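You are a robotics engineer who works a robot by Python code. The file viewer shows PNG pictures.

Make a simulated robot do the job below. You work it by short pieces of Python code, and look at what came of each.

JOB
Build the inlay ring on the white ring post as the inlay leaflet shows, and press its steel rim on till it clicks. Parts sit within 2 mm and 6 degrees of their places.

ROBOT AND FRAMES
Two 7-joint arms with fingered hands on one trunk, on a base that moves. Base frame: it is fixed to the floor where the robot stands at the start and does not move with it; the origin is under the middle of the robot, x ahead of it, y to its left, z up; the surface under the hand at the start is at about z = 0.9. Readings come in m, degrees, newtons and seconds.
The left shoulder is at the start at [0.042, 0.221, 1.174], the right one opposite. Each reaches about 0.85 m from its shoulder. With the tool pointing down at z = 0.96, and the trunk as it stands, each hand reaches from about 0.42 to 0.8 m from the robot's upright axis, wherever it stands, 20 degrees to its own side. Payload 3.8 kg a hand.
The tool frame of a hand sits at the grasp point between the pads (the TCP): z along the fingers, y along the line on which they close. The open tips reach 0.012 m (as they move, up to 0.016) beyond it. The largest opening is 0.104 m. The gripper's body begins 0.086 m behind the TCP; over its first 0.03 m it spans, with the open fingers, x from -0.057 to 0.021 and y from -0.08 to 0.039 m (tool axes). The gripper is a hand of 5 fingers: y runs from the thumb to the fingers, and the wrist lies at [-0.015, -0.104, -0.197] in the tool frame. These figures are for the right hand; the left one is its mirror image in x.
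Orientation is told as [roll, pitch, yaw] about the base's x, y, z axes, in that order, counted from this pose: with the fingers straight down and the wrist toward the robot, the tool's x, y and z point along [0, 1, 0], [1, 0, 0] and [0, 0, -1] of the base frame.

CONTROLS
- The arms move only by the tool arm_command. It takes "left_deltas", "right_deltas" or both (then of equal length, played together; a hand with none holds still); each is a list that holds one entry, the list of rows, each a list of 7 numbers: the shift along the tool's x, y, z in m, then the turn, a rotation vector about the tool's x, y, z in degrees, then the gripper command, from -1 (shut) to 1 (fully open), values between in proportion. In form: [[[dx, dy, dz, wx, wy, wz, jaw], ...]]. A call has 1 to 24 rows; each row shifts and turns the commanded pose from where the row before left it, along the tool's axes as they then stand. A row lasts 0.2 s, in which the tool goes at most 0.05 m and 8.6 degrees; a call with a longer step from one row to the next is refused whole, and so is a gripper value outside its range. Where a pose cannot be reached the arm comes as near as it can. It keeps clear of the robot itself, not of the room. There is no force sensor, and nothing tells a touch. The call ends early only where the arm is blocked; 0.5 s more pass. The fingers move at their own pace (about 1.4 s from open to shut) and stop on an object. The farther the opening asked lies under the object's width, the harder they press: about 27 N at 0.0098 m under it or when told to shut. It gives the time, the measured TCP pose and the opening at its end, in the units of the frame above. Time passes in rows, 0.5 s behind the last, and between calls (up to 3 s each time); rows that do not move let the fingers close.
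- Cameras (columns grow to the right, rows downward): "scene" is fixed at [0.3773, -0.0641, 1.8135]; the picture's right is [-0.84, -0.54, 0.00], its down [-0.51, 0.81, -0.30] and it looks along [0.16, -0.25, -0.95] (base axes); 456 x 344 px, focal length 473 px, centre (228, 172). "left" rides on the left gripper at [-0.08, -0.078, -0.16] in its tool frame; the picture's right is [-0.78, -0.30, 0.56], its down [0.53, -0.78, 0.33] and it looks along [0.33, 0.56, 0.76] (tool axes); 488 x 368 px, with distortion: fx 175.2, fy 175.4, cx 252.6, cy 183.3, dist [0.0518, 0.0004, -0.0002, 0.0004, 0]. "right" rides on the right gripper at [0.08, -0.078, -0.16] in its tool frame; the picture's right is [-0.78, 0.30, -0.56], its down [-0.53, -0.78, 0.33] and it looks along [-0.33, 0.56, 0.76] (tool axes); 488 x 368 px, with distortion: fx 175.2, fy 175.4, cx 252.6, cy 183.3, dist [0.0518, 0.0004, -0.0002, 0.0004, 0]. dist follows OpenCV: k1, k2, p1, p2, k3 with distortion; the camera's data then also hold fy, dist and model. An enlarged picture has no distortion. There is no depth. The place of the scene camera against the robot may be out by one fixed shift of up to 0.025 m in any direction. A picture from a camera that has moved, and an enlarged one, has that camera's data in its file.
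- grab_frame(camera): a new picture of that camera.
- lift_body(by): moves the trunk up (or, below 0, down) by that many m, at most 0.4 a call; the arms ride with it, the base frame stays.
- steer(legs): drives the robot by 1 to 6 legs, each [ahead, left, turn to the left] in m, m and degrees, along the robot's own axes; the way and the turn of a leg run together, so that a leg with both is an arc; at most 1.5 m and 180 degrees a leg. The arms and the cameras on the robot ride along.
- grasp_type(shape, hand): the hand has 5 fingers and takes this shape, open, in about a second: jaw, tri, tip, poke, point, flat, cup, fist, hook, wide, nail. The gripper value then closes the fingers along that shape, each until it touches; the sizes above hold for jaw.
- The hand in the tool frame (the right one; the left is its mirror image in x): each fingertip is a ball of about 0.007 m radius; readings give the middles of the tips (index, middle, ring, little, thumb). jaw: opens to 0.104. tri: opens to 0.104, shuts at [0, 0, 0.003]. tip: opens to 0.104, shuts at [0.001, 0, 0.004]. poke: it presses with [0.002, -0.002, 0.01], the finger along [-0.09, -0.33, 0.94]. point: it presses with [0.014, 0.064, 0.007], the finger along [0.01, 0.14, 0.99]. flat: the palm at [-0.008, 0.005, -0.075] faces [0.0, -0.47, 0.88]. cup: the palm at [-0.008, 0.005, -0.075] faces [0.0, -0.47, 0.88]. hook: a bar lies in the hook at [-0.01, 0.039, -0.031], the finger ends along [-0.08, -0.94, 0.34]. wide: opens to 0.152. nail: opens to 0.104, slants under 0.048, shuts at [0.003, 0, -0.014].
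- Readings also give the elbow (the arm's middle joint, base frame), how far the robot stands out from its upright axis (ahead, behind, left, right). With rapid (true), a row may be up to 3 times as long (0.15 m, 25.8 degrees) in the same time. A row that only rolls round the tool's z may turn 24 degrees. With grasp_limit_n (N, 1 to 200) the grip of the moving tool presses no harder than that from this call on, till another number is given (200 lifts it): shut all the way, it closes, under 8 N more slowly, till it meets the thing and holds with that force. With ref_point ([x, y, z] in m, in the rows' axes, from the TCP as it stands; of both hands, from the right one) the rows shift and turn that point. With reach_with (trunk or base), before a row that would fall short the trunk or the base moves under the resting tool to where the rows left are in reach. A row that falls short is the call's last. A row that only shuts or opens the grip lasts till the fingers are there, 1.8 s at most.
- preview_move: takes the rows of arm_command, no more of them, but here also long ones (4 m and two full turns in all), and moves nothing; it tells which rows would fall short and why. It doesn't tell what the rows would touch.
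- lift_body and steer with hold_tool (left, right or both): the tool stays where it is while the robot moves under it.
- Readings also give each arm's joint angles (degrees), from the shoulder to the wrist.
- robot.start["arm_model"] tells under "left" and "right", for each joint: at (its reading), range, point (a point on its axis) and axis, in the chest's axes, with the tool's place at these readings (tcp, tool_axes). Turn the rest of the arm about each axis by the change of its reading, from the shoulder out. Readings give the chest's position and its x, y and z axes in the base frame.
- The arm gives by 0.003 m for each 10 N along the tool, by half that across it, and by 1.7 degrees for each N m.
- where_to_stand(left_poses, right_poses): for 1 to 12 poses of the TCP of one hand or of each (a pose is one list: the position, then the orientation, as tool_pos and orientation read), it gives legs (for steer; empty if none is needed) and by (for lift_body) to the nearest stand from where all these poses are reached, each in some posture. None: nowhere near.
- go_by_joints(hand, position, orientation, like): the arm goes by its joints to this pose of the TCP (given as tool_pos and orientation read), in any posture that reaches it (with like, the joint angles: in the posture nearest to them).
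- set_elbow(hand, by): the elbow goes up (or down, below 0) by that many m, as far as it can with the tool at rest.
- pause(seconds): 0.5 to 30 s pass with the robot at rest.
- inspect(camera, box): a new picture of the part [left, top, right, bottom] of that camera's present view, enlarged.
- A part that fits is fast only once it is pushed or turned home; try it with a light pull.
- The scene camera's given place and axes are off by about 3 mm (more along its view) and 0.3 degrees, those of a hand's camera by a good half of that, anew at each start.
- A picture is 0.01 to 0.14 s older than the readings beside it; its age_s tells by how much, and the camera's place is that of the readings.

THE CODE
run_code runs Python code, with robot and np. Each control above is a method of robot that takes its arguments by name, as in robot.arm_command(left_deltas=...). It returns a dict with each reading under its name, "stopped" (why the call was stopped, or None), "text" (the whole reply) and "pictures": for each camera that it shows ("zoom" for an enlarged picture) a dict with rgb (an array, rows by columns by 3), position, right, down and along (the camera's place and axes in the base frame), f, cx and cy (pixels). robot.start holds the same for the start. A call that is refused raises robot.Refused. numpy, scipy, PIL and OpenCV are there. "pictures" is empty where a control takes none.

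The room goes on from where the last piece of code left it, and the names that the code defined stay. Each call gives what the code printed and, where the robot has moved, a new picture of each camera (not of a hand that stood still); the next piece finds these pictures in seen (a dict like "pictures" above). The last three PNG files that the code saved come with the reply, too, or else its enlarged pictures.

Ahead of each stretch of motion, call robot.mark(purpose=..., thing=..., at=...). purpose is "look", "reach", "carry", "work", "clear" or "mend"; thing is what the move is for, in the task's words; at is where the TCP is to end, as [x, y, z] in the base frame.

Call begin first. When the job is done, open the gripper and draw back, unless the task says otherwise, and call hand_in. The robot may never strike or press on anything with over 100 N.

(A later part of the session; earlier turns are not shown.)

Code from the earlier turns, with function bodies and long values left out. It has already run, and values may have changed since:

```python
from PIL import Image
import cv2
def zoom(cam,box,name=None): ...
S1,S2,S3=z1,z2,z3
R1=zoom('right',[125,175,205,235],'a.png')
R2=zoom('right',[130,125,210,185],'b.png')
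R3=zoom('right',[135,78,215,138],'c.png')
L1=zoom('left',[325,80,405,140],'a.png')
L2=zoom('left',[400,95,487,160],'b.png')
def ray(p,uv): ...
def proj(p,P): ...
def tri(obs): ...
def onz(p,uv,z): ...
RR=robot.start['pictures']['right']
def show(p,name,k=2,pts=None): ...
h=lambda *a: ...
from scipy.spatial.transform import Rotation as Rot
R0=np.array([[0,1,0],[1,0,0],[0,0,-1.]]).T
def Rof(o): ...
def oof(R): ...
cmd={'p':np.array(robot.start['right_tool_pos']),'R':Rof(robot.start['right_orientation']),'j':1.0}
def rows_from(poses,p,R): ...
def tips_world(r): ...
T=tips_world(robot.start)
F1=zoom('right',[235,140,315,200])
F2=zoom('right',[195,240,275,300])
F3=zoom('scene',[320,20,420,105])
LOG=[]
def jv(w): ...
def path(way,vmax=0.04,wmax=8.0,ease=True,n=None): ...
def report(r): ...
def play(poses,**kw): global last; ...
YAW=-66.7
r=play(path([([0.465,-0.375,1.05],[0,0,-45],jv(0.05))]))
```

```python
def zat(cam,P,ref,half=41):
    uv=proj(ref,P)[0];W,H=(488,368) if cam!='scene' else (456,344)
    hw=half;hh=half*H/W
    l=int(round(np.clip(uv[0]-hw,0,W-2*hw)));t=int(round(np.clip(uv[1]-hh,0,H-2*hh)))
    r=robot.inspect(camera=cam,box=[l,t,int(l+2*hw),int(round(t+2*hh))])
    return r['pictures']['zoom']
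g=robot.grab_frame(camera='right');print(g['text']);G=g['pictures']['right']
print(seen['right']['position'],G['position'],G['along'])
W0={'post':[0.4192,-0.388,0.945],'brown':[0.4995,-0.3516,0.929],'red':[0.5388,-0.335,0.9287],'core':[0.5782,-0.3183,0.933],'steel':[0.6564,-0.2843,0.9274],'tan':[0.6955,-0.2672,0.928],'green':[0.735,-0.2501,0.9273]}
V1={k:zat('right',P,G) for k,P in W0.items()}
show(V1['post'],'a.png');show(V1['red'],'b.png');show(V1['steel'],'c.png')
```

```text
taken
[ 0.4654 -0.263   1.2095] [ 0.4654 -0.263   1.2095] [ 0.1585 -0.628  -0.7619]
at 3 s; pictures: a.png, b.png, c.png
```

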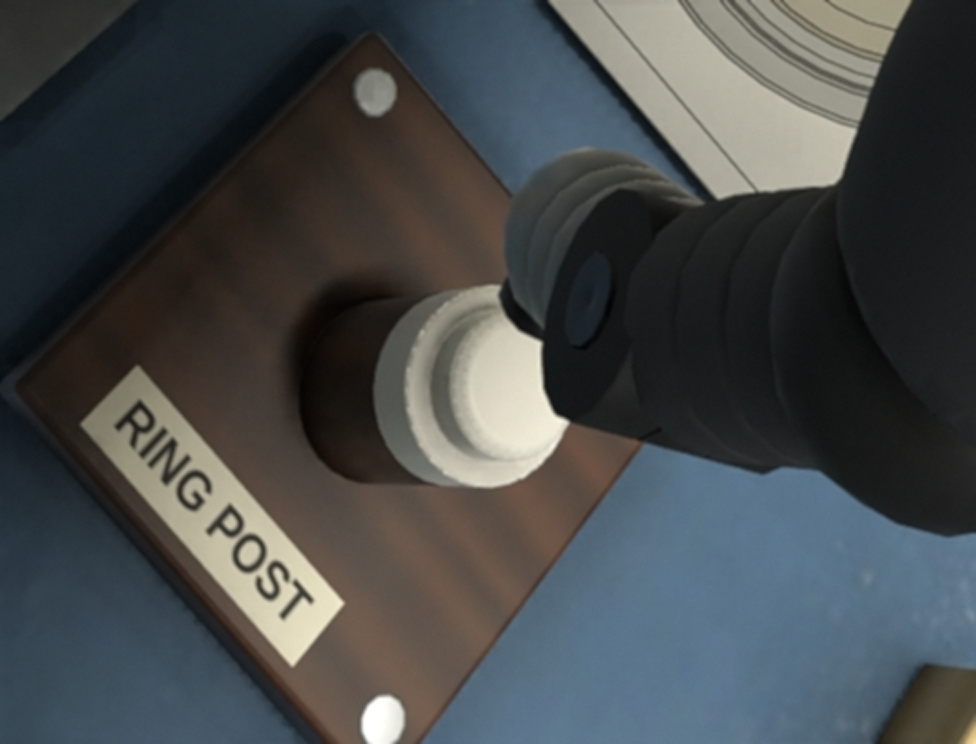

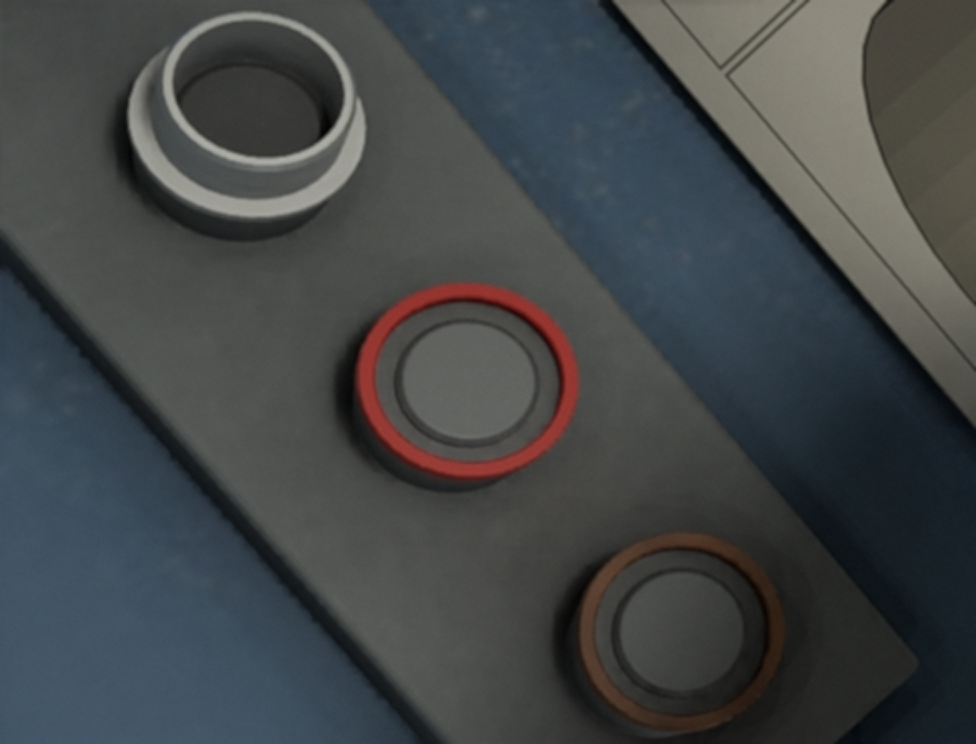

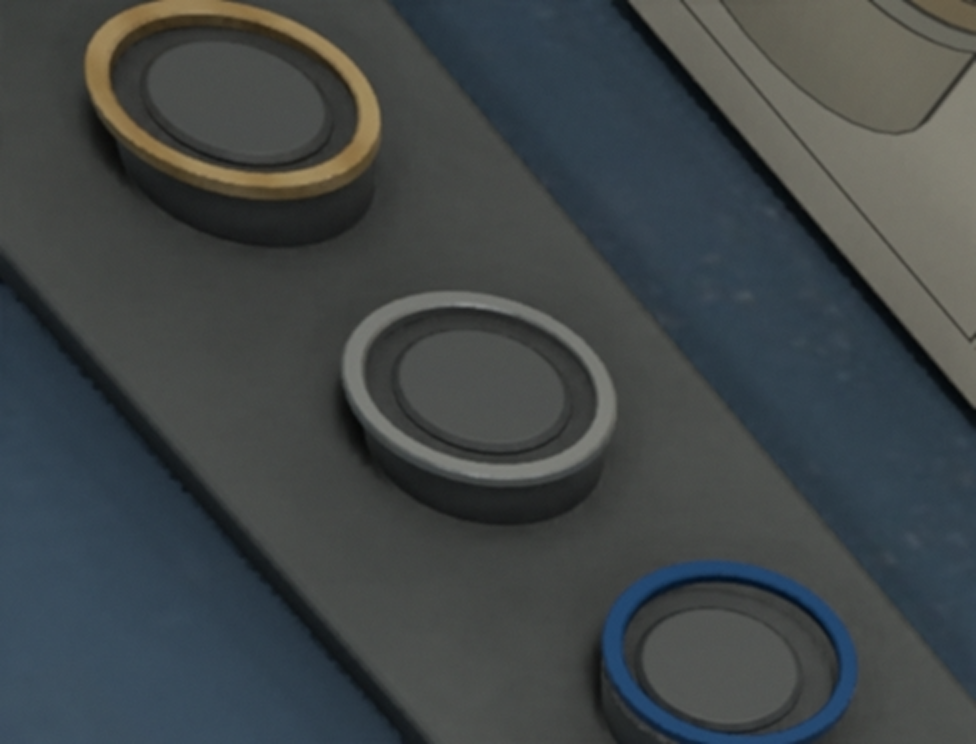

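```python
from scipy.optimize import least_squares
from scipy.ndimage import map_coordinates, gaussian_filter
def camR(p): return np.array([p['right'],p['down'],p['along']]).T
Rs0=Rof(robot.start['right_orientation']);MT=Rs0.T@(RR['position']-np.array(robot.start['right_tool_pos']));MR=Rs0.T@camR(RR)
print(MT,MR)
def tcp_of(p):
    R=camR(p)@np.linalg.inv(MR);U,_,Vt=np.linalg.svd(R);R=U@Vt
    return np.array(p['position'])-R@MT,R
t,R=tcp_of(G);print(t,oof(R))
def circ(C,r,z,th,ax=(0,0)):
    Q=Rot.from_rotvec([ax[0],ax[1],0]).as_matrix()
    return np.array(C)+np.stack([r*np.cos(th),r*np.sin(th),np.full_like(th,z)],1)@Q.T
def chan(p,kind):
    a=p['rgb'].astype(float)
    if kind=='lum': c=a.mean(2)
    elif kind=='red': c=a[...,0]-a[...,1]*.5-a[...,2]*.5
    elif kind=='tan': c=a[...,0]-a[...,2]
    elif kind=='green': c=a[...,1]-a[...,0]*.5-a[...,2]*.5
    return gaussian_filter(c,0.7)
def edges(p,C,r,z,side,kind,sign,win=3,ax=(0,0),n=72,mask=None,thr=2.0):
    """edge points near a projected circle. side: all/near/far or (a0,a1) deg from the camera azimuth; sign: +1 brighter outside"""
    im=chan(p,kind);v=np.array(p['position'])-C;az=np.arctan2(v[1],v[0])
    th=np.arange(n)*2*np.pi/n;rel=(np.degrees(th)+180)%360-180
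    if side=='near': k=abs(rel)<80
    elif side=='far': k=abs(rel)>100
    elif side=='all': k=np.ones(n,bool)
    else: k=(abs(rel)>=side[0])&(abs(rel)<=side[1])
    th=th[k]+az
    uv=proj(p,circ(C,r,z,th,ax));tg=proj(p,circ(C,r,z,th+1e-3,ax))-uv;nr=np.stack([tg[:,1],-tg[:,0]],1);nr/=np.linalg.norm(nr,axis=1)[:,None]
    c0=proj(p,circ(C,0,z,th[:1],ax))[0];nr*=np.sign(((uv-c0)*nr).sum(1))[:,None]
    s=np.arange(-win-1,win+1.01,0.25);out=[]
    for a,q,m in zip(th,uv,nr):
        xy=q+s[:,None]*m
        if xy.min()<1 or xy[:,0].max()>im.shape[1]-2 or xy[:,1].max()>im.shape[0]-2: continue
        if mask is not None and mask(q): continue
        pr=map_coordinates(im,[xy[:,1]+PO,xy[:,0]+PO],order=3,prefilter=False);gr=np.gradient(pr,0.25);gr=gr*sign if sign else abs(gr)
        i=4+np.argmax(gr[4:-4])
        if gr[i]<thr or gr[i]<gr[i-1] or gr[i]<gr[i+1]: continue
        d=s[i]+0.25*0.5*(gr[i-1]-gr[i+1])/(gr[i-1]-2*gr[i]+gr[i+1]-1e-9)
        out.append((a,*(q+d*m),*m))
    return np.array(out).reshape(-1,5)
PO=-0.5
def resid(p,E,C,r,z,ax=(0,0)):
    if len(E)==0: return np.zeros(0)
    return ((proj(p,circ(C,r,z,E[:,0],ax))-E[:,1:3])*E[:,3:5]).sum(1)
def overlay(p,items,name,k=3,box=None,E=None):
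    im=cv2.resize(np.ascontiguousarray(p['rgb']),None,fx=k,fy=k,interpolation=cv2.INTER_CUBIC)
    f=lambda uv:(np.array(uv)+PO+.5)*k-.5
    for C,r,z,*ax in items:
        uv=f(proj(p,circ(C,r,z,np.linspace(0,2*np.pi,73),ax[0] if ax else (0,0))))
        for q in uv: cv2.circle(im,(int(round(q[0])),int(round(q[1]))),1,(0,255,0),-1)
    if E is not None:
        for q in f(E[:,1:3]): cv2.circle(im,(int(round(q[0])),int(round(q[1]))),1,(255,0,255),-1)
    if box is not None: im=im[max(0,int(box[1]*k)):int(box[3]*k),max(0,int(box[0]*k)):int(box[2]*k)]
    Image.fromarray(im).save(name)
def ringc(ro,ri,h,kind): return [(ro,h/2,'far',kind,-1),(ro,-h/2,'near',kind,-1),(ri,h/2,'near',kind,1),(ri,-h/2,'far',kind,1)]
def fit(p,C,model,x0,wins=(6,3,2),freeC=(0,1,2),mask=None,tilt=False):
    """model(x)->list of (r,z,side,kind,sign)"""
    C=np.array(C,float);x=np.array(x0,float);ax=np.zeros(2);fc=list(freeC);nf=len(fc)
    def un(v):
        c=C.copy();c[fc]=v[:nf]/1000
        return c,v[nf:nf+len(x)]/1000,(v[-2:]/100 if tilt else (0,0))
    for w in wins:
        Es=[edges(p,C,r,z,s,kd,sg,w,ax,mask=mask) for r,z,s,kd,sg in model(x)]
        def f(v):
            c,xx,a=un(v);return np.concatenate([resid(p,E,c,m[0],m[1],a) for E,m in zip(Es,model(xx))])
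        s=least_squares(f,np.r_[C[fc]*1000,x*1000,ax*100 if tilt else []],loss='cauchy',f_scale=0.5)
        C,x,ax=un(s.x);ax=np.array(ax,float)
    return dict(C=C,x=x,ax=ax,Es=Es,rms=float(np.median(abs(s.fun))*1.48),n=len(s.fun),circ=model(x),p=p)
def ov(F,name,k=4,pad=30):
    E=np.vstack(F['Es']);b=[E[:,1].min()-pad,E[:,2].min()-pad,E[:,1].max()+pad,E[:,2].max()+pad]
    overlay(F['p'],[(F['C'],m[0],m[1],F['ax']) for m in F['circ']],name,k,b,E)
for nm,p,uv,kind,fn in [('red',V1['red'],(234,191),'red','a.png'),('brown',V1['red'],(340,316),'red','b.png'),('tan',V1['steel'],(117,48),'tan','c.png'),('red',R2,(222,183),'red',None),('brown',R2,(205,280),'red',None),('tan',R3,(245,141),'tan',None),('red',S2,(234,160),'red',None),('brown',S2,(354,179),'red',None),('tan',S1,(213,174),'tan',None),('red',L2,(229,162),'red',None),('brown',L2,(389,202),'red',None),('tan',L1,(186,160),'tan',None)]:
    F=fit(p,onz(p,uv,0.927),lambda x:ringc(*x,kind),[0.0135,0.0115,0.002],freeC=(0,1),wins=(4,3,2))
    print(nm,F['C'],F['x']*1000,F['rms'],F['n'])
    if fn: ov(F,fn)
```

```text
[ 0.0808 -0.0785 -0.1597] [[-0.7759 -0.5355 -0.3334]
 [ 0.2952 -0.7753  0.5582]
 [-0.5575  0.3348  0.7597]]
[ 0.4637 -0.375   1.0494] [  0.1817   0.1169 -45.0971]
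red [ 0.5388 -0.3341  0.927 ] [12.9697 11.0513  0.6893] 0.12363395825274118 124
brown [ 0.5002 -0.3506  0.927 ] [12.961  11.0708  0.872 ] 0.2054378455086594 124
tan [ 0.6934 -0.2679  0.927 ] [14.4132 11.0202  0.2163] 0.18400945943732555 80
red [ 0.5371 -0.3347  0.927 ] [13.0624 11.178   1.04  ] 0.06365224833502162 124
brown [ 0.4982 -0.3515  0.927 ] [13.0542 11.2025  0.9928] 0.0927148494102728 124
tan [ 0.6927 -0.2676  0.927 ] [13.2003 11.1112  1.0437] 0.22195128312092358 122
red [ 0.542  -0.3358  0.927 ] [13.1719 11.1779  0.5897] 0.13280415258674583 124
brown [ 0.5029 -0.3525  0.927 ] [13.1173 11.2118  0.8584] 0.08774735168376684 124
tan [ 0.6986 -0.2686  0.927 ] [13.2594 11.1756  0.6512] 0.15888337947157055 124
red [ 0.542  -0.3365  0.927 ] [13.2696 11.269   0.21  ] 0.22224248037400615 124
brown [ 0.5025 -0.3534  0.927 ] [13.272  11.2686  0.1549] 0.2216688921516923 122
tan [ 0.7001 -0.2685  0.927 ] [13.3337 11.2567  0.5633] 0.21870244493168925 118
at 3 s; pictures: a.png, b.png, c.png
```

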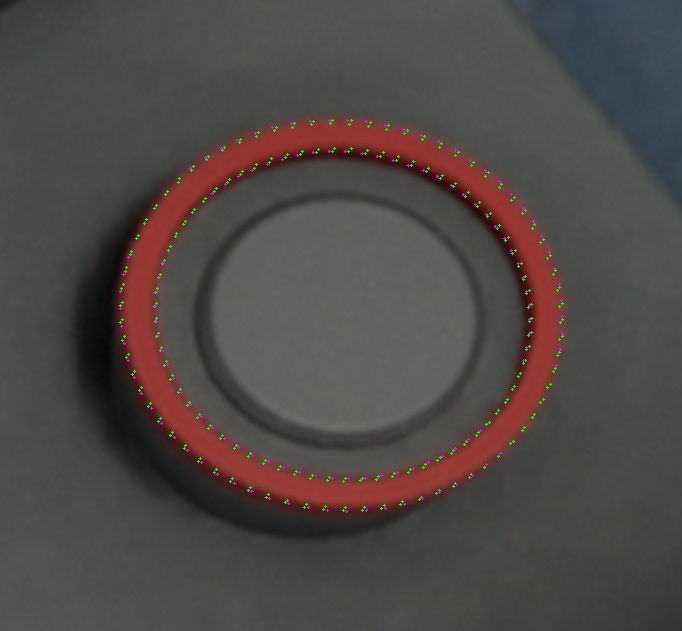

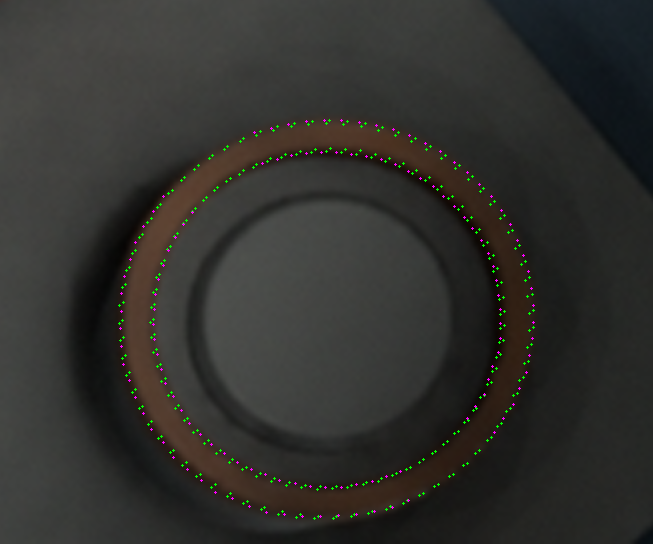

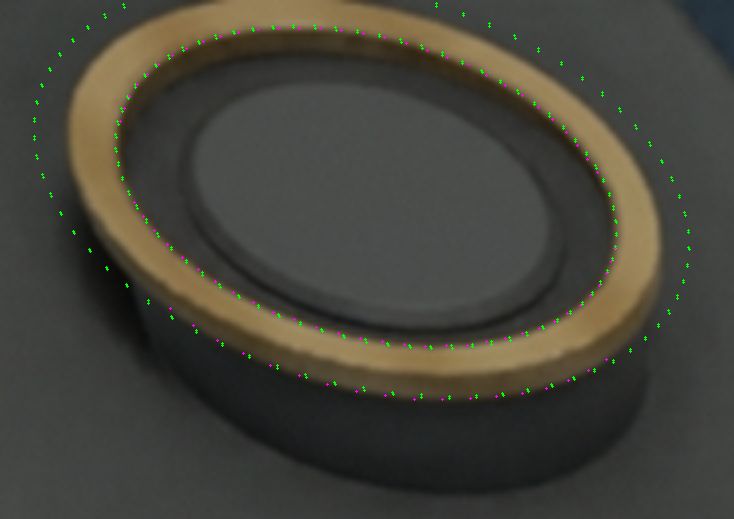

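```python
r=play(path([([0.5775,-0.3165,0.975],[0,0,YAW],jv(0.036))]))
```

```text
t 4.5 stopped None pos [0.5767, -0.3148, 0.9763] ori [0.0, 0.2, -66.6] w 0.034
 meas-cmd mm [-0.8  1.7  1.3] cmd [ 0.5775 -0.3165  0.975 ]
 tips [[0.0095, 0.0239, 0.0032], [-0.0087, 0.0236, 0.0032], [-0.0247, -0.0069, -0.0554], [-0.0366, -0.008, -0.0619], [0.0001, -0.0242, 0.0027]]
 joints [68.6, 41.6, -50.9, 90.5, 29.2, -113.5, 90.2] chest [0.0019, 0.0001, 1.177] base [-0.0033, -0.0012, -0.0]
at 4 s; pictures: scene, right
```

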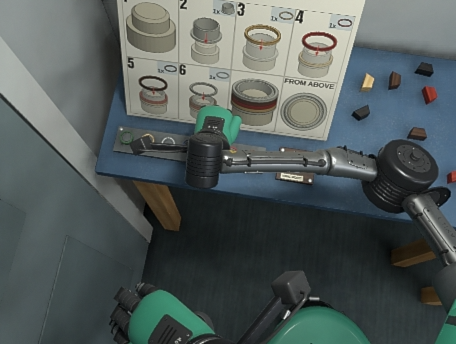

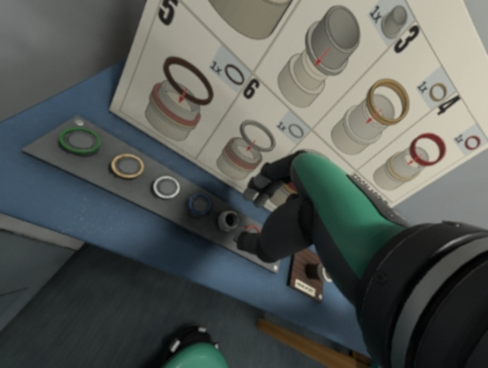

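```python
def look(names=None):
    global G
    G=robot.grab_frame(camera='right')['pictures']['right'];t,R=tcp_of(G)
    print('settled',t,oof(R),'minus cmd',(t-cmd['p'])*1000)
    return G
look();G2=G
V2={k:zat('right',P,G) for k,P in W0.items()}
V2['tips']=zat('right',tcp_of(G)[0],G,48)
show(V2['core'],'a.png');show(V2['post'],'b.png');show(V2['tips'],'c.png',2,proj(V2['tips'],tcp_of(G)[0]+np.array(last['right_fingertips'])@tcp_of(G)[1].T))
```

```text
settled [ 0.576  -0.3148  0.9756] [  0.0604   0.2944 -66.6432] minus cmd [-1.5367  1.7398  0.5506]
at 4 s; pictures: a.png, b.png, c.png
```

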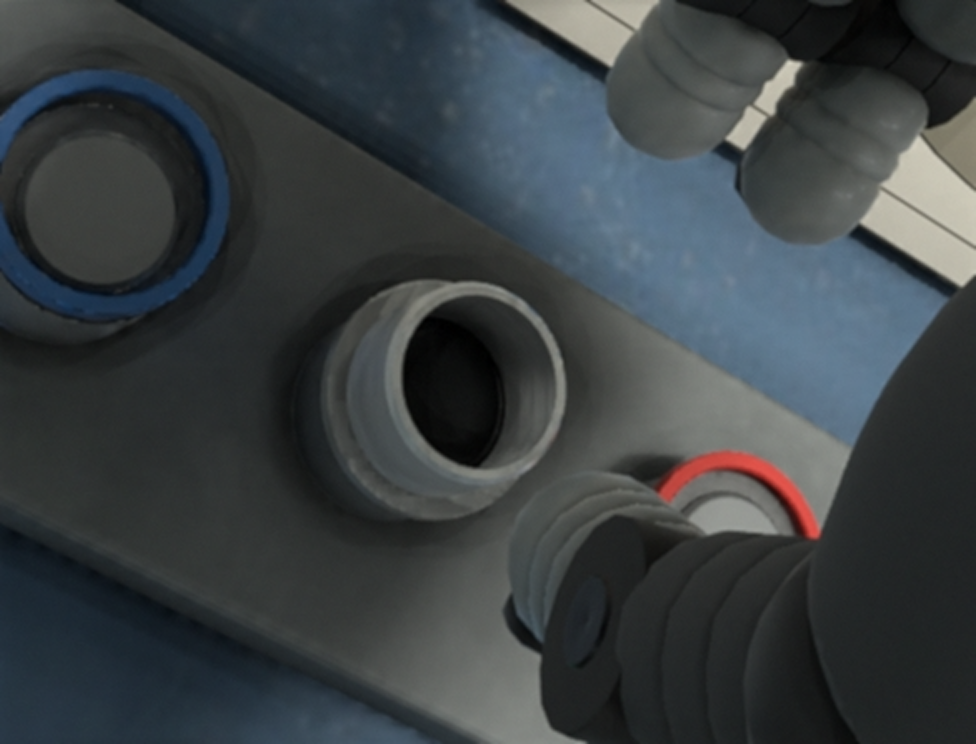

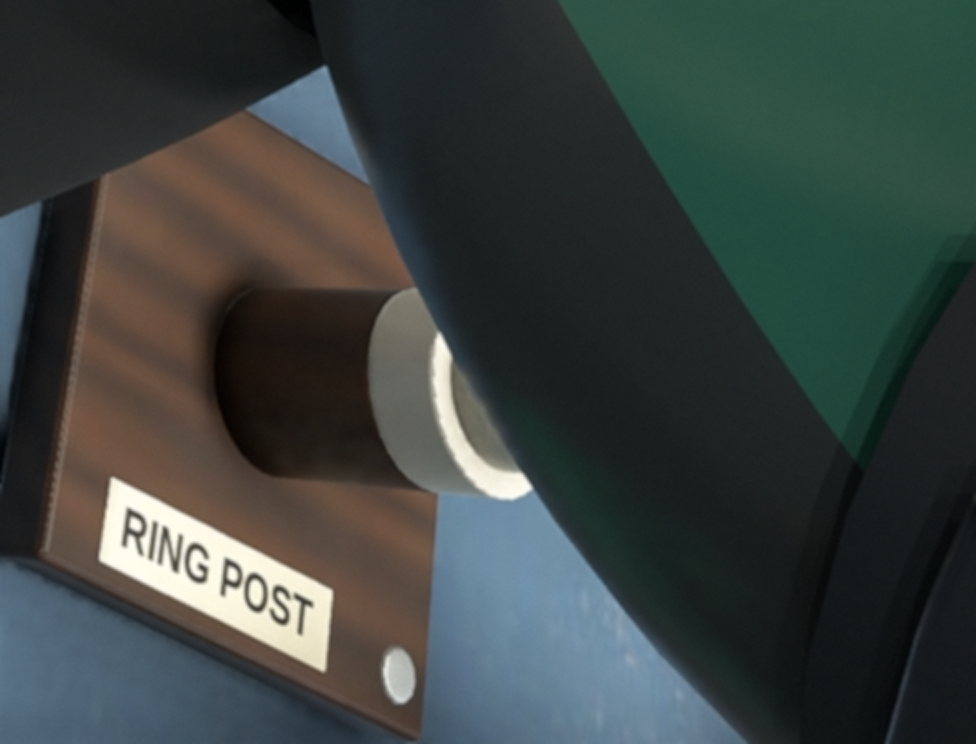

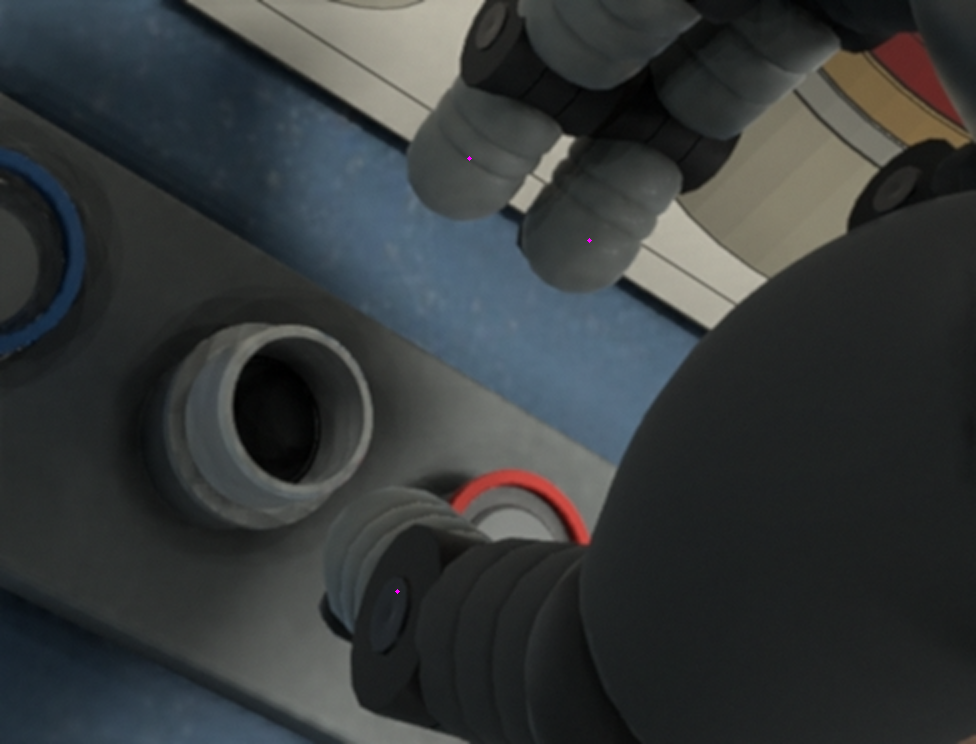

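```python
def crop(p,P,name,half=90,k=5,gamma=0.7):
    u,v=proj(p,P)[0].astype(int);a=p['rgb'][max(0,v-half):v+half,max(0,u-half):u+half].astype(float)
    a=(a/np.percentile(a,99.7)).clip(0,1)**gamma*255
    Image.fromarray(cv2.resize(a.astype(np.uint8),None,fx=k,fy=k,interpolation=cv2.INTER_CUBIC)).save(name)
crop(V2['steel'],W0['steel'],'a.png',110,4);crop(V1['core'],W0['core'],'b.png');crop(V2['core'],W0['core'],'c.png')
```

```text
at 4 s; pictures: a.png, b.png, c.png
```

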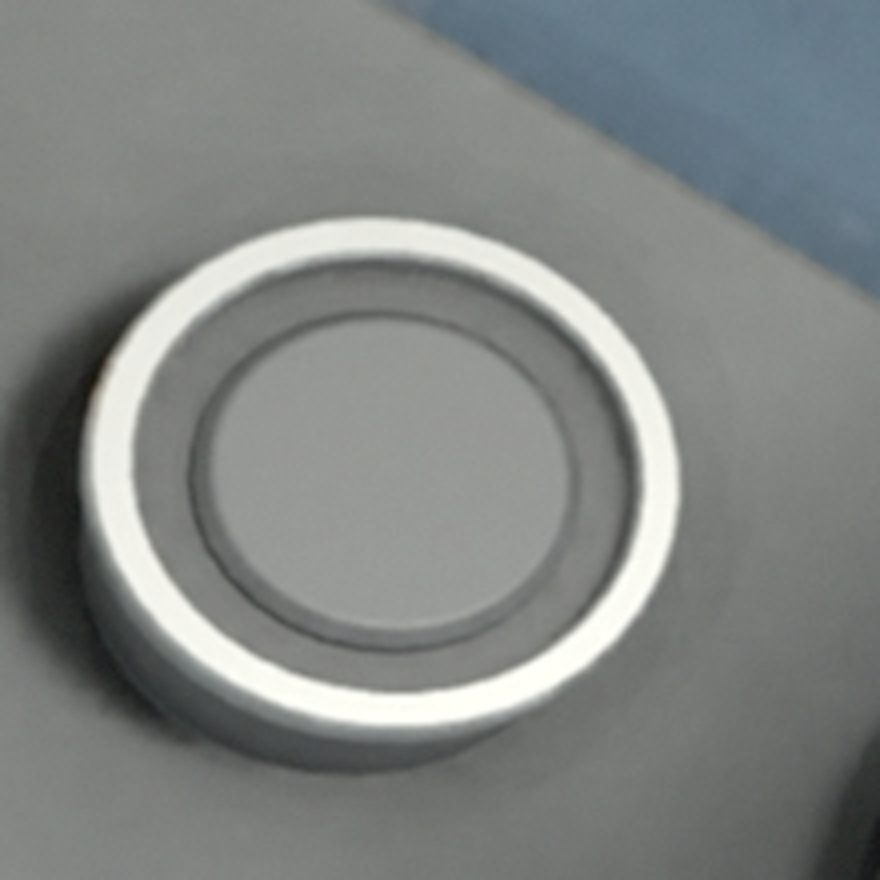

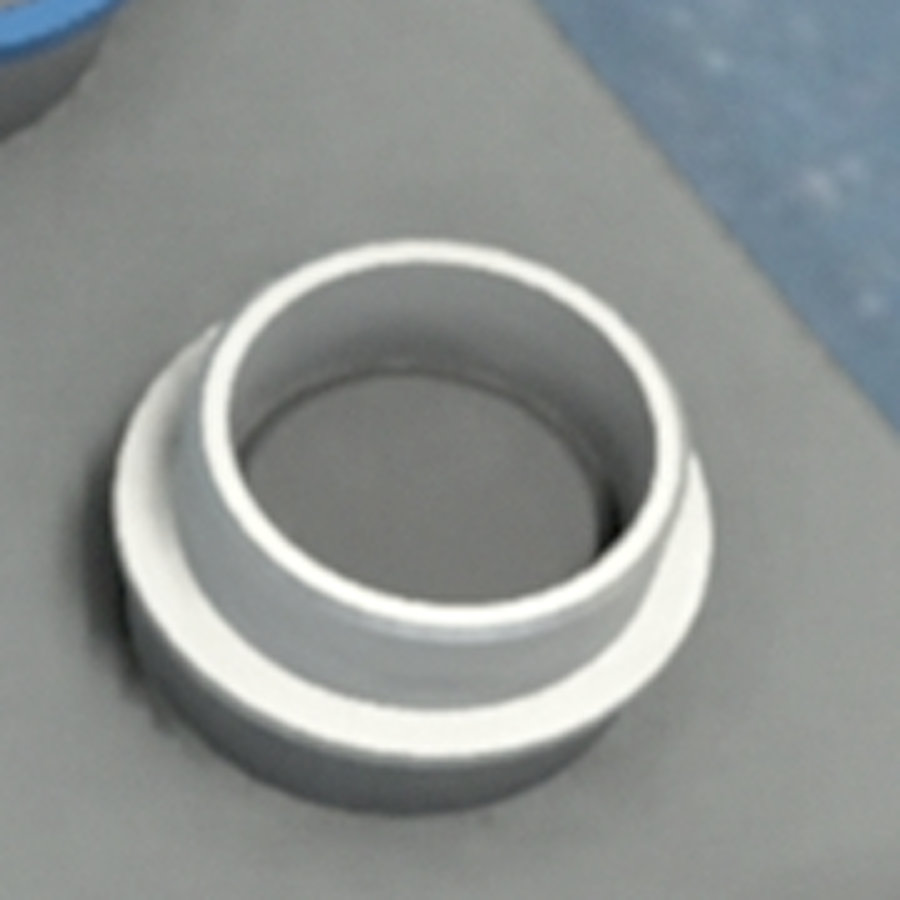

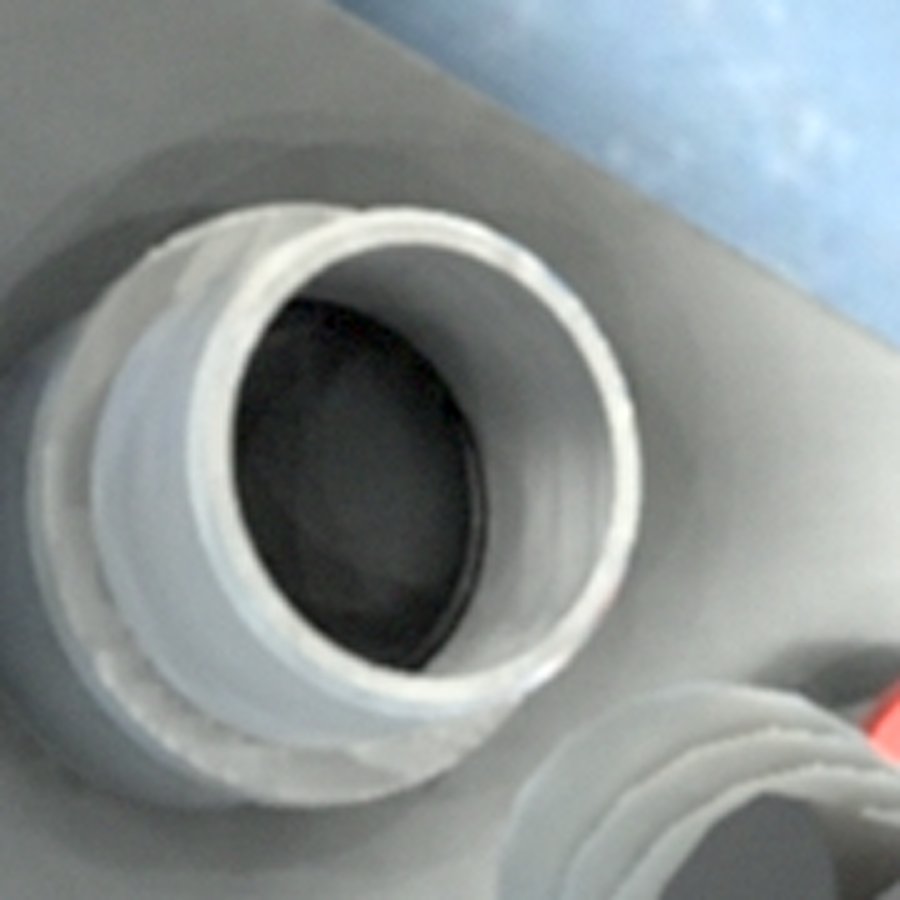

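```python
def ringm(kind): return lambda x:[(x[0],0,'far',kind,-1),(x[1],0,'all',kind,1)]
corem=lambda x:[(x[0],0,'all','lum',1),(x[1],0,'far','lum',-1),(x[2],-x[4],(0,65),'lum',1),(x[3],-x[4],(0,105),'lum',-1)]
postm=lambda x:[(x[0],0,(0,110),'lum',-1),(x[1],-x[3],(0,70),'lum',1),(x[2],-x[3],(0,110),'lum',-1),(x[4],-x[5],(0,75),'lum',-1)]
MOD={'tan':(ringm('tan'),[0.013,0.0112]),'red':(ringm('red'),[0.013,0.0112]),'brown':(ringm('red'),[0.013,0.0112]),'steel':(ringm('lum'),[0.013,0.0112]),'core':(corem,[0.009,0.0102,0.0108,0.013,0.008])}
def search(p,C,circs,rng=22,step=1.0):
    """coarse image-plane search for the best edge score"""
    C=np.array(C,float);pts=[]
    v=np.array(p['position'])-C;az=np.arctan2(v[1],v[0]);rel=np.arange(-180,180,6.)
    du=np.arange(-rng,rng+.1,step);DU,DV=np.meshgrid(du,du);sc=np.zeros_like(DU)
    for r,z,side,kind,sg in circs:
        k={'near':abs(rel)<80,'far':abs(rel)>100,'all':rel>-999}[side] if isinstance(side,str) else (abs(rel)>=side[0])&(abs(rel)<=side[1])
        th=np.radians(rel[k])+az;uv=proj(p,circ(C,r,z,th));nr=proj(p,circ(C,r*1.01,z,th))-uv;nr/=np.linalg.norm(nr,axis=1)[:,None]
        im=gaussian_filter(chan(p,kind),0.8);gy,gx=np.gradient(im)
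        for q,m in zip(uv,nr):
            co=[q[1]+PO+DV,q[0]+PO+DU];g=map_coordinates(gx,co,order=1)*m[0]+map_coordinates(gy,co,order=1)*m[1]
            sc+=np.clip(g*sg if sg else abs(g),-10,10)
    i=np.unravel_index(np.argmax(sc),sc.shape)
    return onz(p,proj(p,C)[0]+[DU[i],DV[i]],C[2])
W1={'tan':[0.693,-0.2678,0.9275],'steel':[0.654,-0.2845,0.9275],'core':[0.577,-0.318,0.936],'red':[0.538,-0.3345,0.9275],'brown':[0.499,-0.351,0.9275]}
OBS=[]
for vi,V in enumerate([{'tan':R3,'steel':R3,'core':R2,'red':R2,'brown':R2},V1,V2]):
    for k in W1:
        if vi==2 and k in('red','brown'): continue
        p=V[k];m,x0=MOD[k];C=search(p,W1[k],m(x0));F=fit(p,C,m,x0,freeC=(0,1),wins=(3,2,2));OBS.append((vi,k,F))
        print(vi,k,F['C'],F['x']*1000,round(F['rms'],2),F['n'])
        if k=='core': ov(F,'abc'[vi]+'.png',5)
```

```text
0 tan [ 0.6923 -0.2677  0.9275] [13.4208 10.803 ] 0.35 103
0 steel [ 0.6533 -0.2845  0.9275] [13.0105 11.0104] 0.26 103
0 core [ 0.5768 -0.3178  0.936 ] [ 9.1971 10.4698 10.5897 13.2187 10.6482] 0.1 172
0 red [ 0.5368 -0.3348  0.9275] [13.2578 10.9835] 0.25 103
0 brown [ 0.4979 -0.3515  0.9275] [13.2026 11.0491] 0.2 103
1 tan [ 0.693  -0.2679  0.9275] [13.0655 10.9447] 0.15 103
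1 steel [ 0.6542 -0.2844  0.9275] [12.877  10.9675] 0.33 103
1 core [ 0.578  -0.3177  0.936 ] [ 9.2047 10.2544 10.6831 13.1092 10.3205] 0.08 172
1 red [ 0.5387 -0.334   0.9275] [13.0797 10.9525] 0.18 103
1 brown [ 0.5001 -0.3504  0.9275] [13.1028 10.9587] 0.2 103
2 tan [ 0.6948 -0.2653  0.9275] [13.0033 10.9157] 0.13 103
2 steel [ 0.6564 -0.2817  0.9275] [12.708  11.0423] 0.1 103
2 core [ 0.5794 -0.3156  0.936 ] [ 9.17   10.3959  9.5882 13.0693 10.2802] 0.17 142
at 4 s; pictures: a.png, b.png, c.png
```

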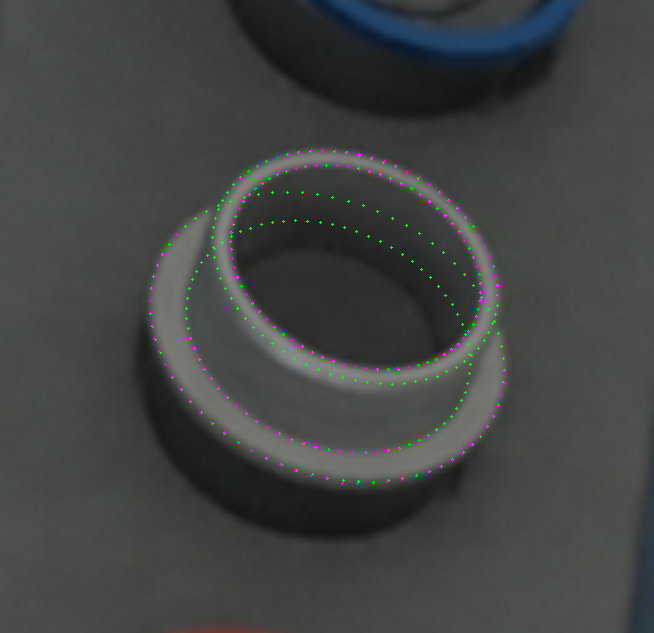

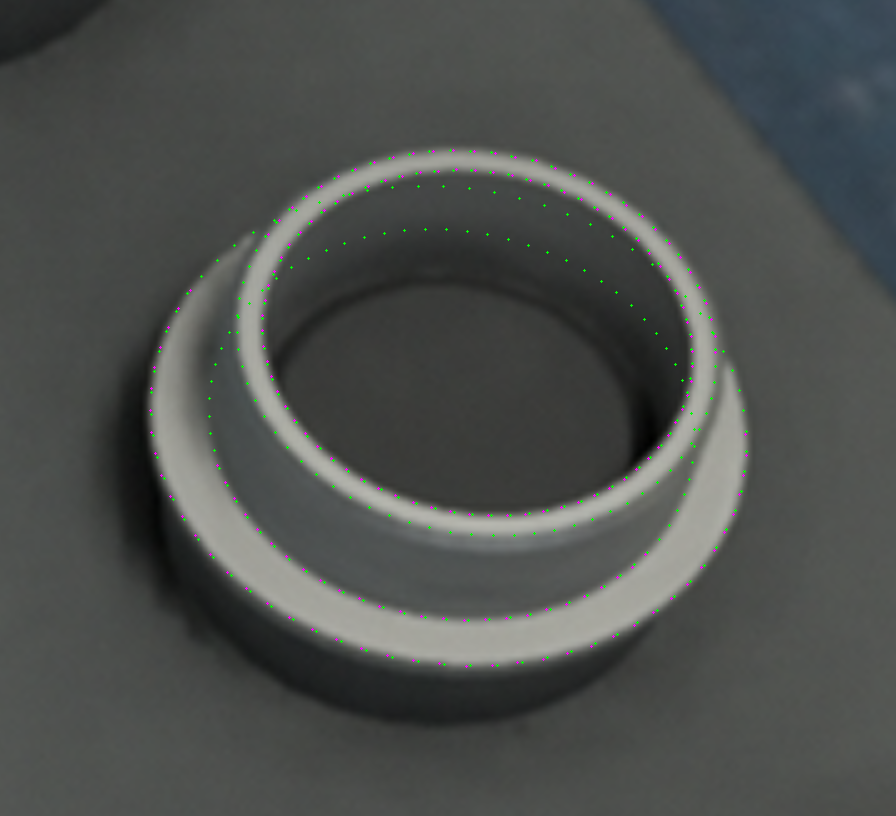

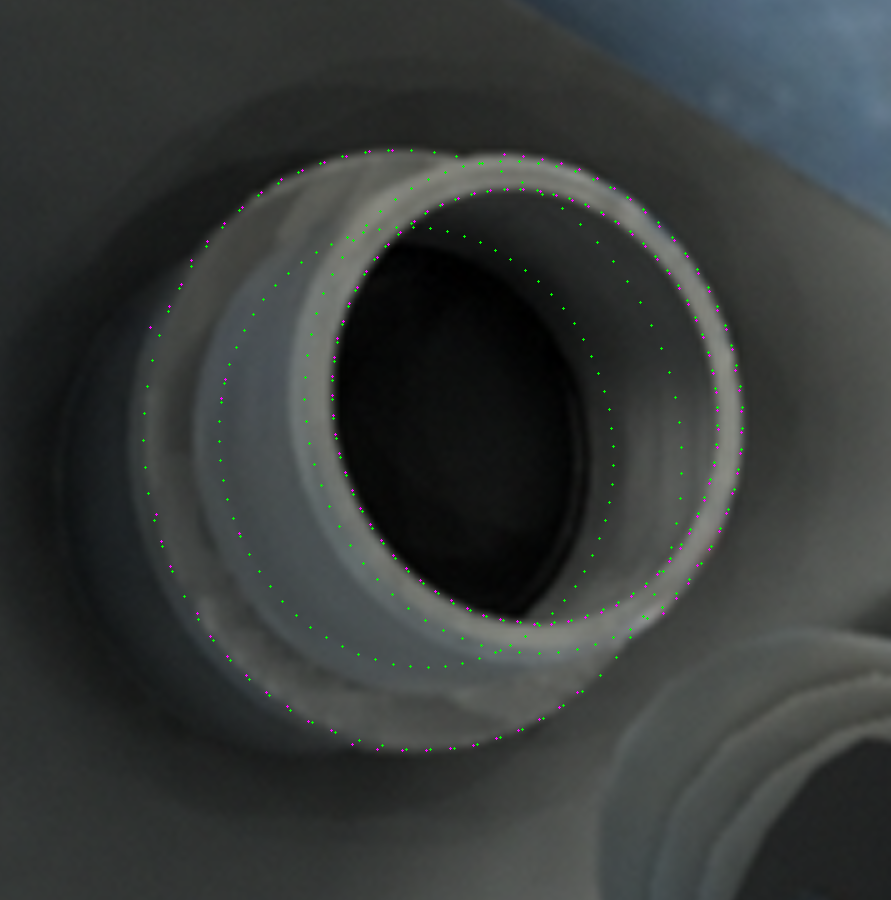

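```python
corem=lambda x:[(x[0],0,'all','lum',1),(x[1],0,'far','lum',-1),(x[2],-x[3],(30,105),'lum',-1)]
MOD['core']=(corem,[0.0092,0.0103,0.0131,0.0103])
OBS=[(vi,k,(F if k!='core' else fit(F['p'],F['C'],*MOD['core'],freeC=(0,1),wins=(3,2,2)))) for vi,k,F in OBS]
crop(R1,W0['post'],'a.png',70,6,1);crop(V1['post'],W0['post'],'b.png',100,4,1);crop(S3,[0.421,-0.389,0.945],'c.png',70,6,1)
```

```text
at 4 s; pictures: a.png, b.png, c.png
```

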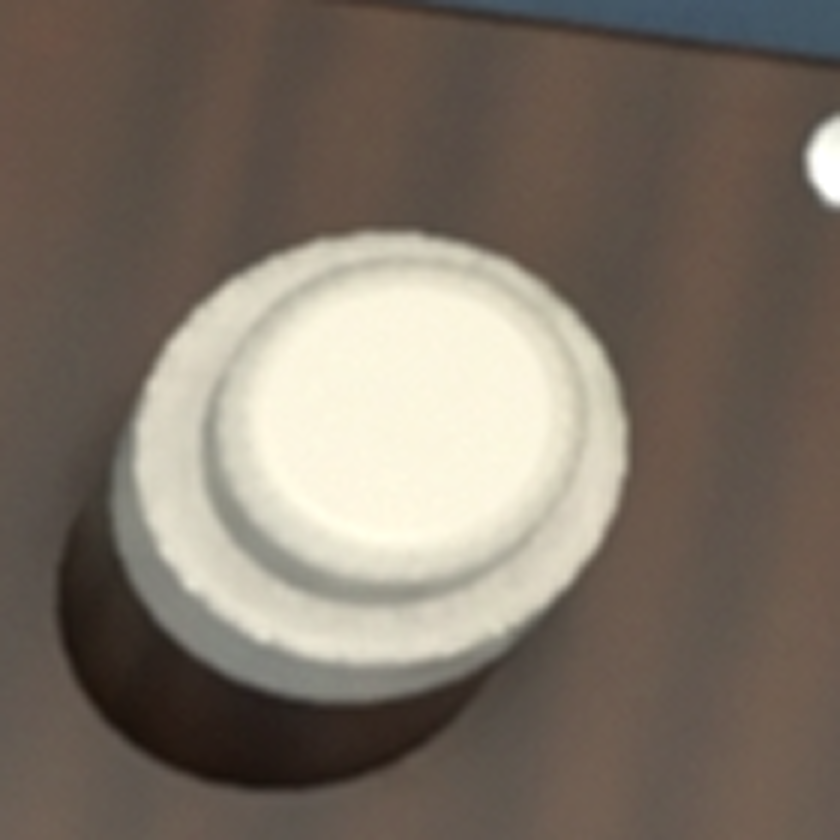

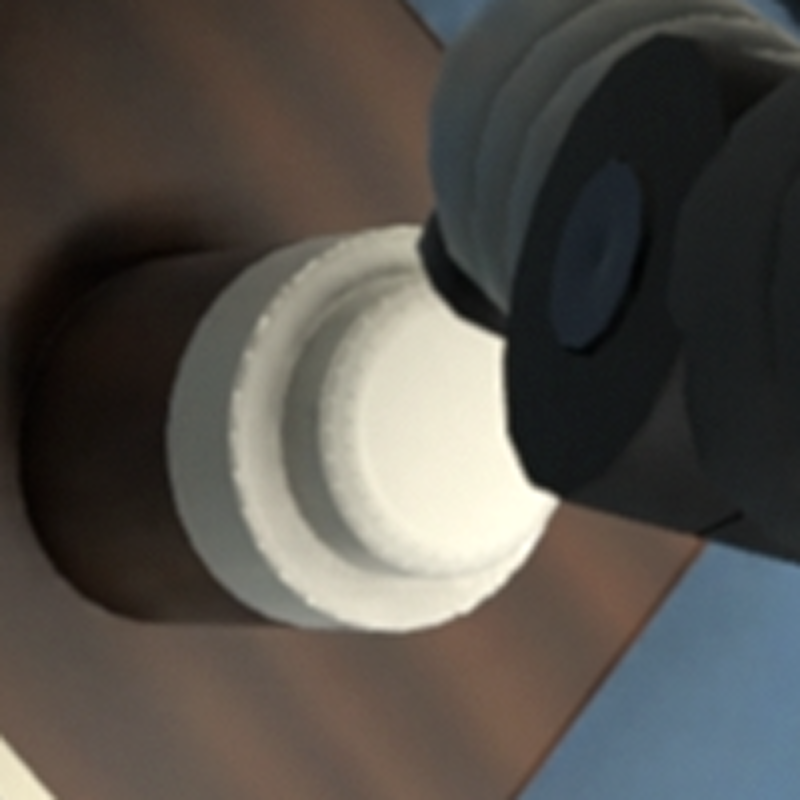

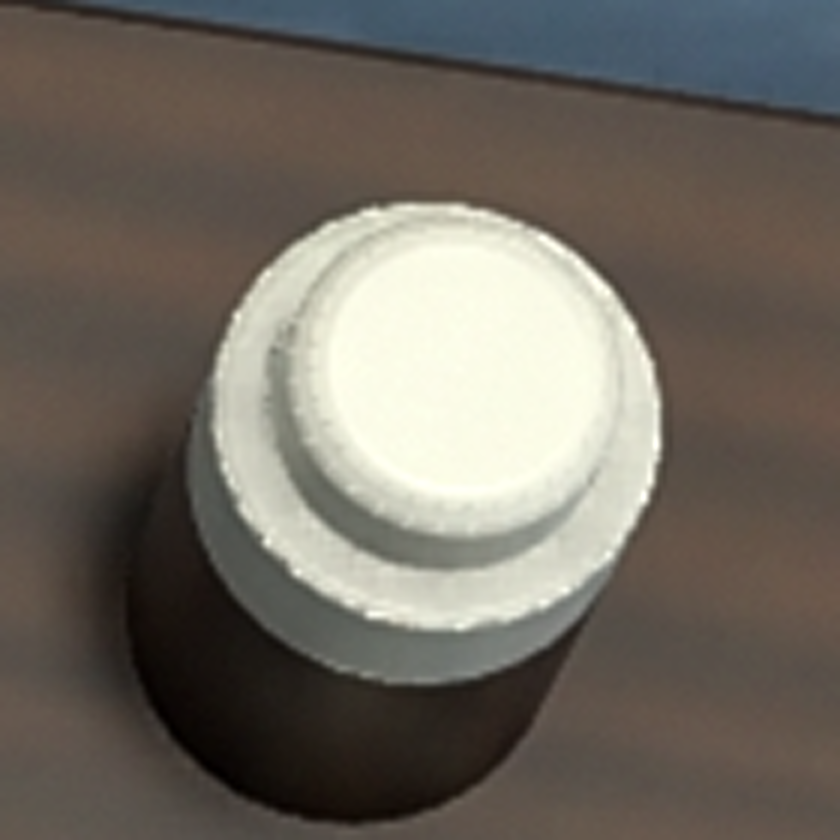

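```python
postm=lambda x:[(x[0],0,'all','lum',-1),(x[0],-x[2],(0,75),'lum',-1),(x[1],0,(0,60),'lum',1),(x[1],x[3],(0,60),'lum',-1)]
MOD['post']=(postm,[0.0122,0.0089,0.010,0.0065]);W1['post']=[0.4185,-0.3875,0.944]
OBS=[o for o in OBS if o[1]!='post']
for vi,(p,mk) in enumerate([(R1,None),(V1['post'],lambda q:q[0]>247 and q[1]<215),(V2['post'],lambda q:q[0]>200+(q[1]-140)*0.55)]):
    m,x0=MOD['post'];C=search(p,W1['post'],m(x0));F=fit(p,C,m,x0,freeC=(0,1),wins=(4,3,2),mask=mk);OBS.append((vi,'post',F));ov(F,'abc'[vi]+'.png',5)
    print(vi,F['C'],F['x']*1000,round(F['rms'],2),F['n'])
def corr(p,mt,dv=np.zeros(6)):
    """picture with the mount error mt (mm, mrad in tool axes) and view error dv (mm, mrad at the TCP) applied"""
    t,R=tcp_of(p);Rc=R@Rot.from_rotvec(mt[3:]/1000).as_matrix()@R.T@camR(p);pos=np.array(p['position'])+R@mt[:3]/1000
    D=Rot.from_rotvec(dv[3:]/1000).as_matrix();Rc=D@Rc;pos=t+D@(pos-t)+dv[:3]/1000
    q=dict(p);q.update(position=pos,right=Rc[:,0],down=Rc[:,1],along=Rc[:,2]);return q
def bundle(OBS,sp=0.3,sr=1.5,extra=None):
    names=sorted({k for _,k,_ in OBS});nv=max(v for v,_,_ in OBS)+1
    x0=[np.zeros(6),np.zeros(6*nv)];idx={};n=6+6*nv
    for k in names:
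        v=np.r_[W1[k],MOD[k][1]]*1000;idx[k]=slice(n,n+len(v));n+=len(v);x0.append(v)
    def f(v):
        out=[v[:3]/1.8,v[3:6]/3.0];dv=v[6:6+6*nv].reshape(nv,6);out+= [dv[:,:3].ravel()/sp,dv[:,3:].ravel()/sr]
        for vi,k,F in OBS:
            q=corr(F['p'],v[:6],dv[vi]);a=v[idx[k]]/1000
            r=np.concatenate([resid(q,E,a[:3],m[0],m[1]) for E,m in zip(F['Es'],MOD[k][0](a[3:]))])
            out.append(np.sign(r)*np.sqrt(np.log1p((r/0.5)**2))*0.5/1.0)
        if extra: out.append(extra(v[:6]))
        return np.concatenate(out)
    s=least_squares(f,np.concatenate(x0));v=s.x;sd=np.sqrt(np.diag(np.linalg.inv(s.jac.T@s.jac)))
    print('cost',s.cost,'mount',v[:6],'+-',sd[:6]);print(v[6:6+6*nv].reshape(nv,6))
    for k in names: print(k,v[idx[k]],'+-',sd[idx[k]][:3])
    return v[:6],v[6:6+6*nv].reshape(nv,6),{k:v[idx[k]]/1000 for k in names}
mt,dv,OB=bundle(OBS)
```

```text
0 [ 0.4173 -0.387   0.944 ] [12.2061  9.0183  9.9535  6.3873] 0.09 148
1 [ 0.4176 -0.3882  0.944 ] [12.1934  8.8367  9.8345  5.8216] 0.19 128
2 [ 0.4163 -0.3876  0.944 ] [12.1449  8.6687  9.8325  6.5   ] 0.14 72
cost 52.99177552878258 mount [-0.8576 -0.5632 -0.0285  0.1312  1.2378 -2.1945] +- [0.9504 1.2166 1.7997 1.6082 1.7193 2.5729]
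[[ 0.2101 -0.1395 -0.0519 -0.8085 -0.013  -0.3546]
 [-0.4106  0.5318  0.2059  1.2096 -0.9107  1.4326]
 [ 0.2011 -0.3927 -0.1537 -0.3268  0.1686 -0.4507]]
brown [ 499.9189 -351.3231  922.0571   13.3591   11.1825] +- [0.7739 0.8564 1.9978]
core [ 578.4118 -317.3359  932.759     9.3124   10.4701   13.2821   10.6722] +- [0.761  0.8859 1.9849]
post [ 416.7755 -387.5243  944.3433   12.1852    8.8698    9.8492    5.9472] +- [0.8527 0.8684 1.9852]
red [ 539.166  -334.3181  922.2908   13.3557   11.1548] +- [0.7621 0.8663 1.9998]
steel [ 656.7813 -283.3399  922.7208   13.035    11.2569] +- [0.8489 0.9861 2.0235]
tan [ 695.85   -266.3659  923.2622   13.2855   11.1287] +- [0.9353 1.0521 2.0488]
at 4 s; pictures: a.png, b.png, c.png
```

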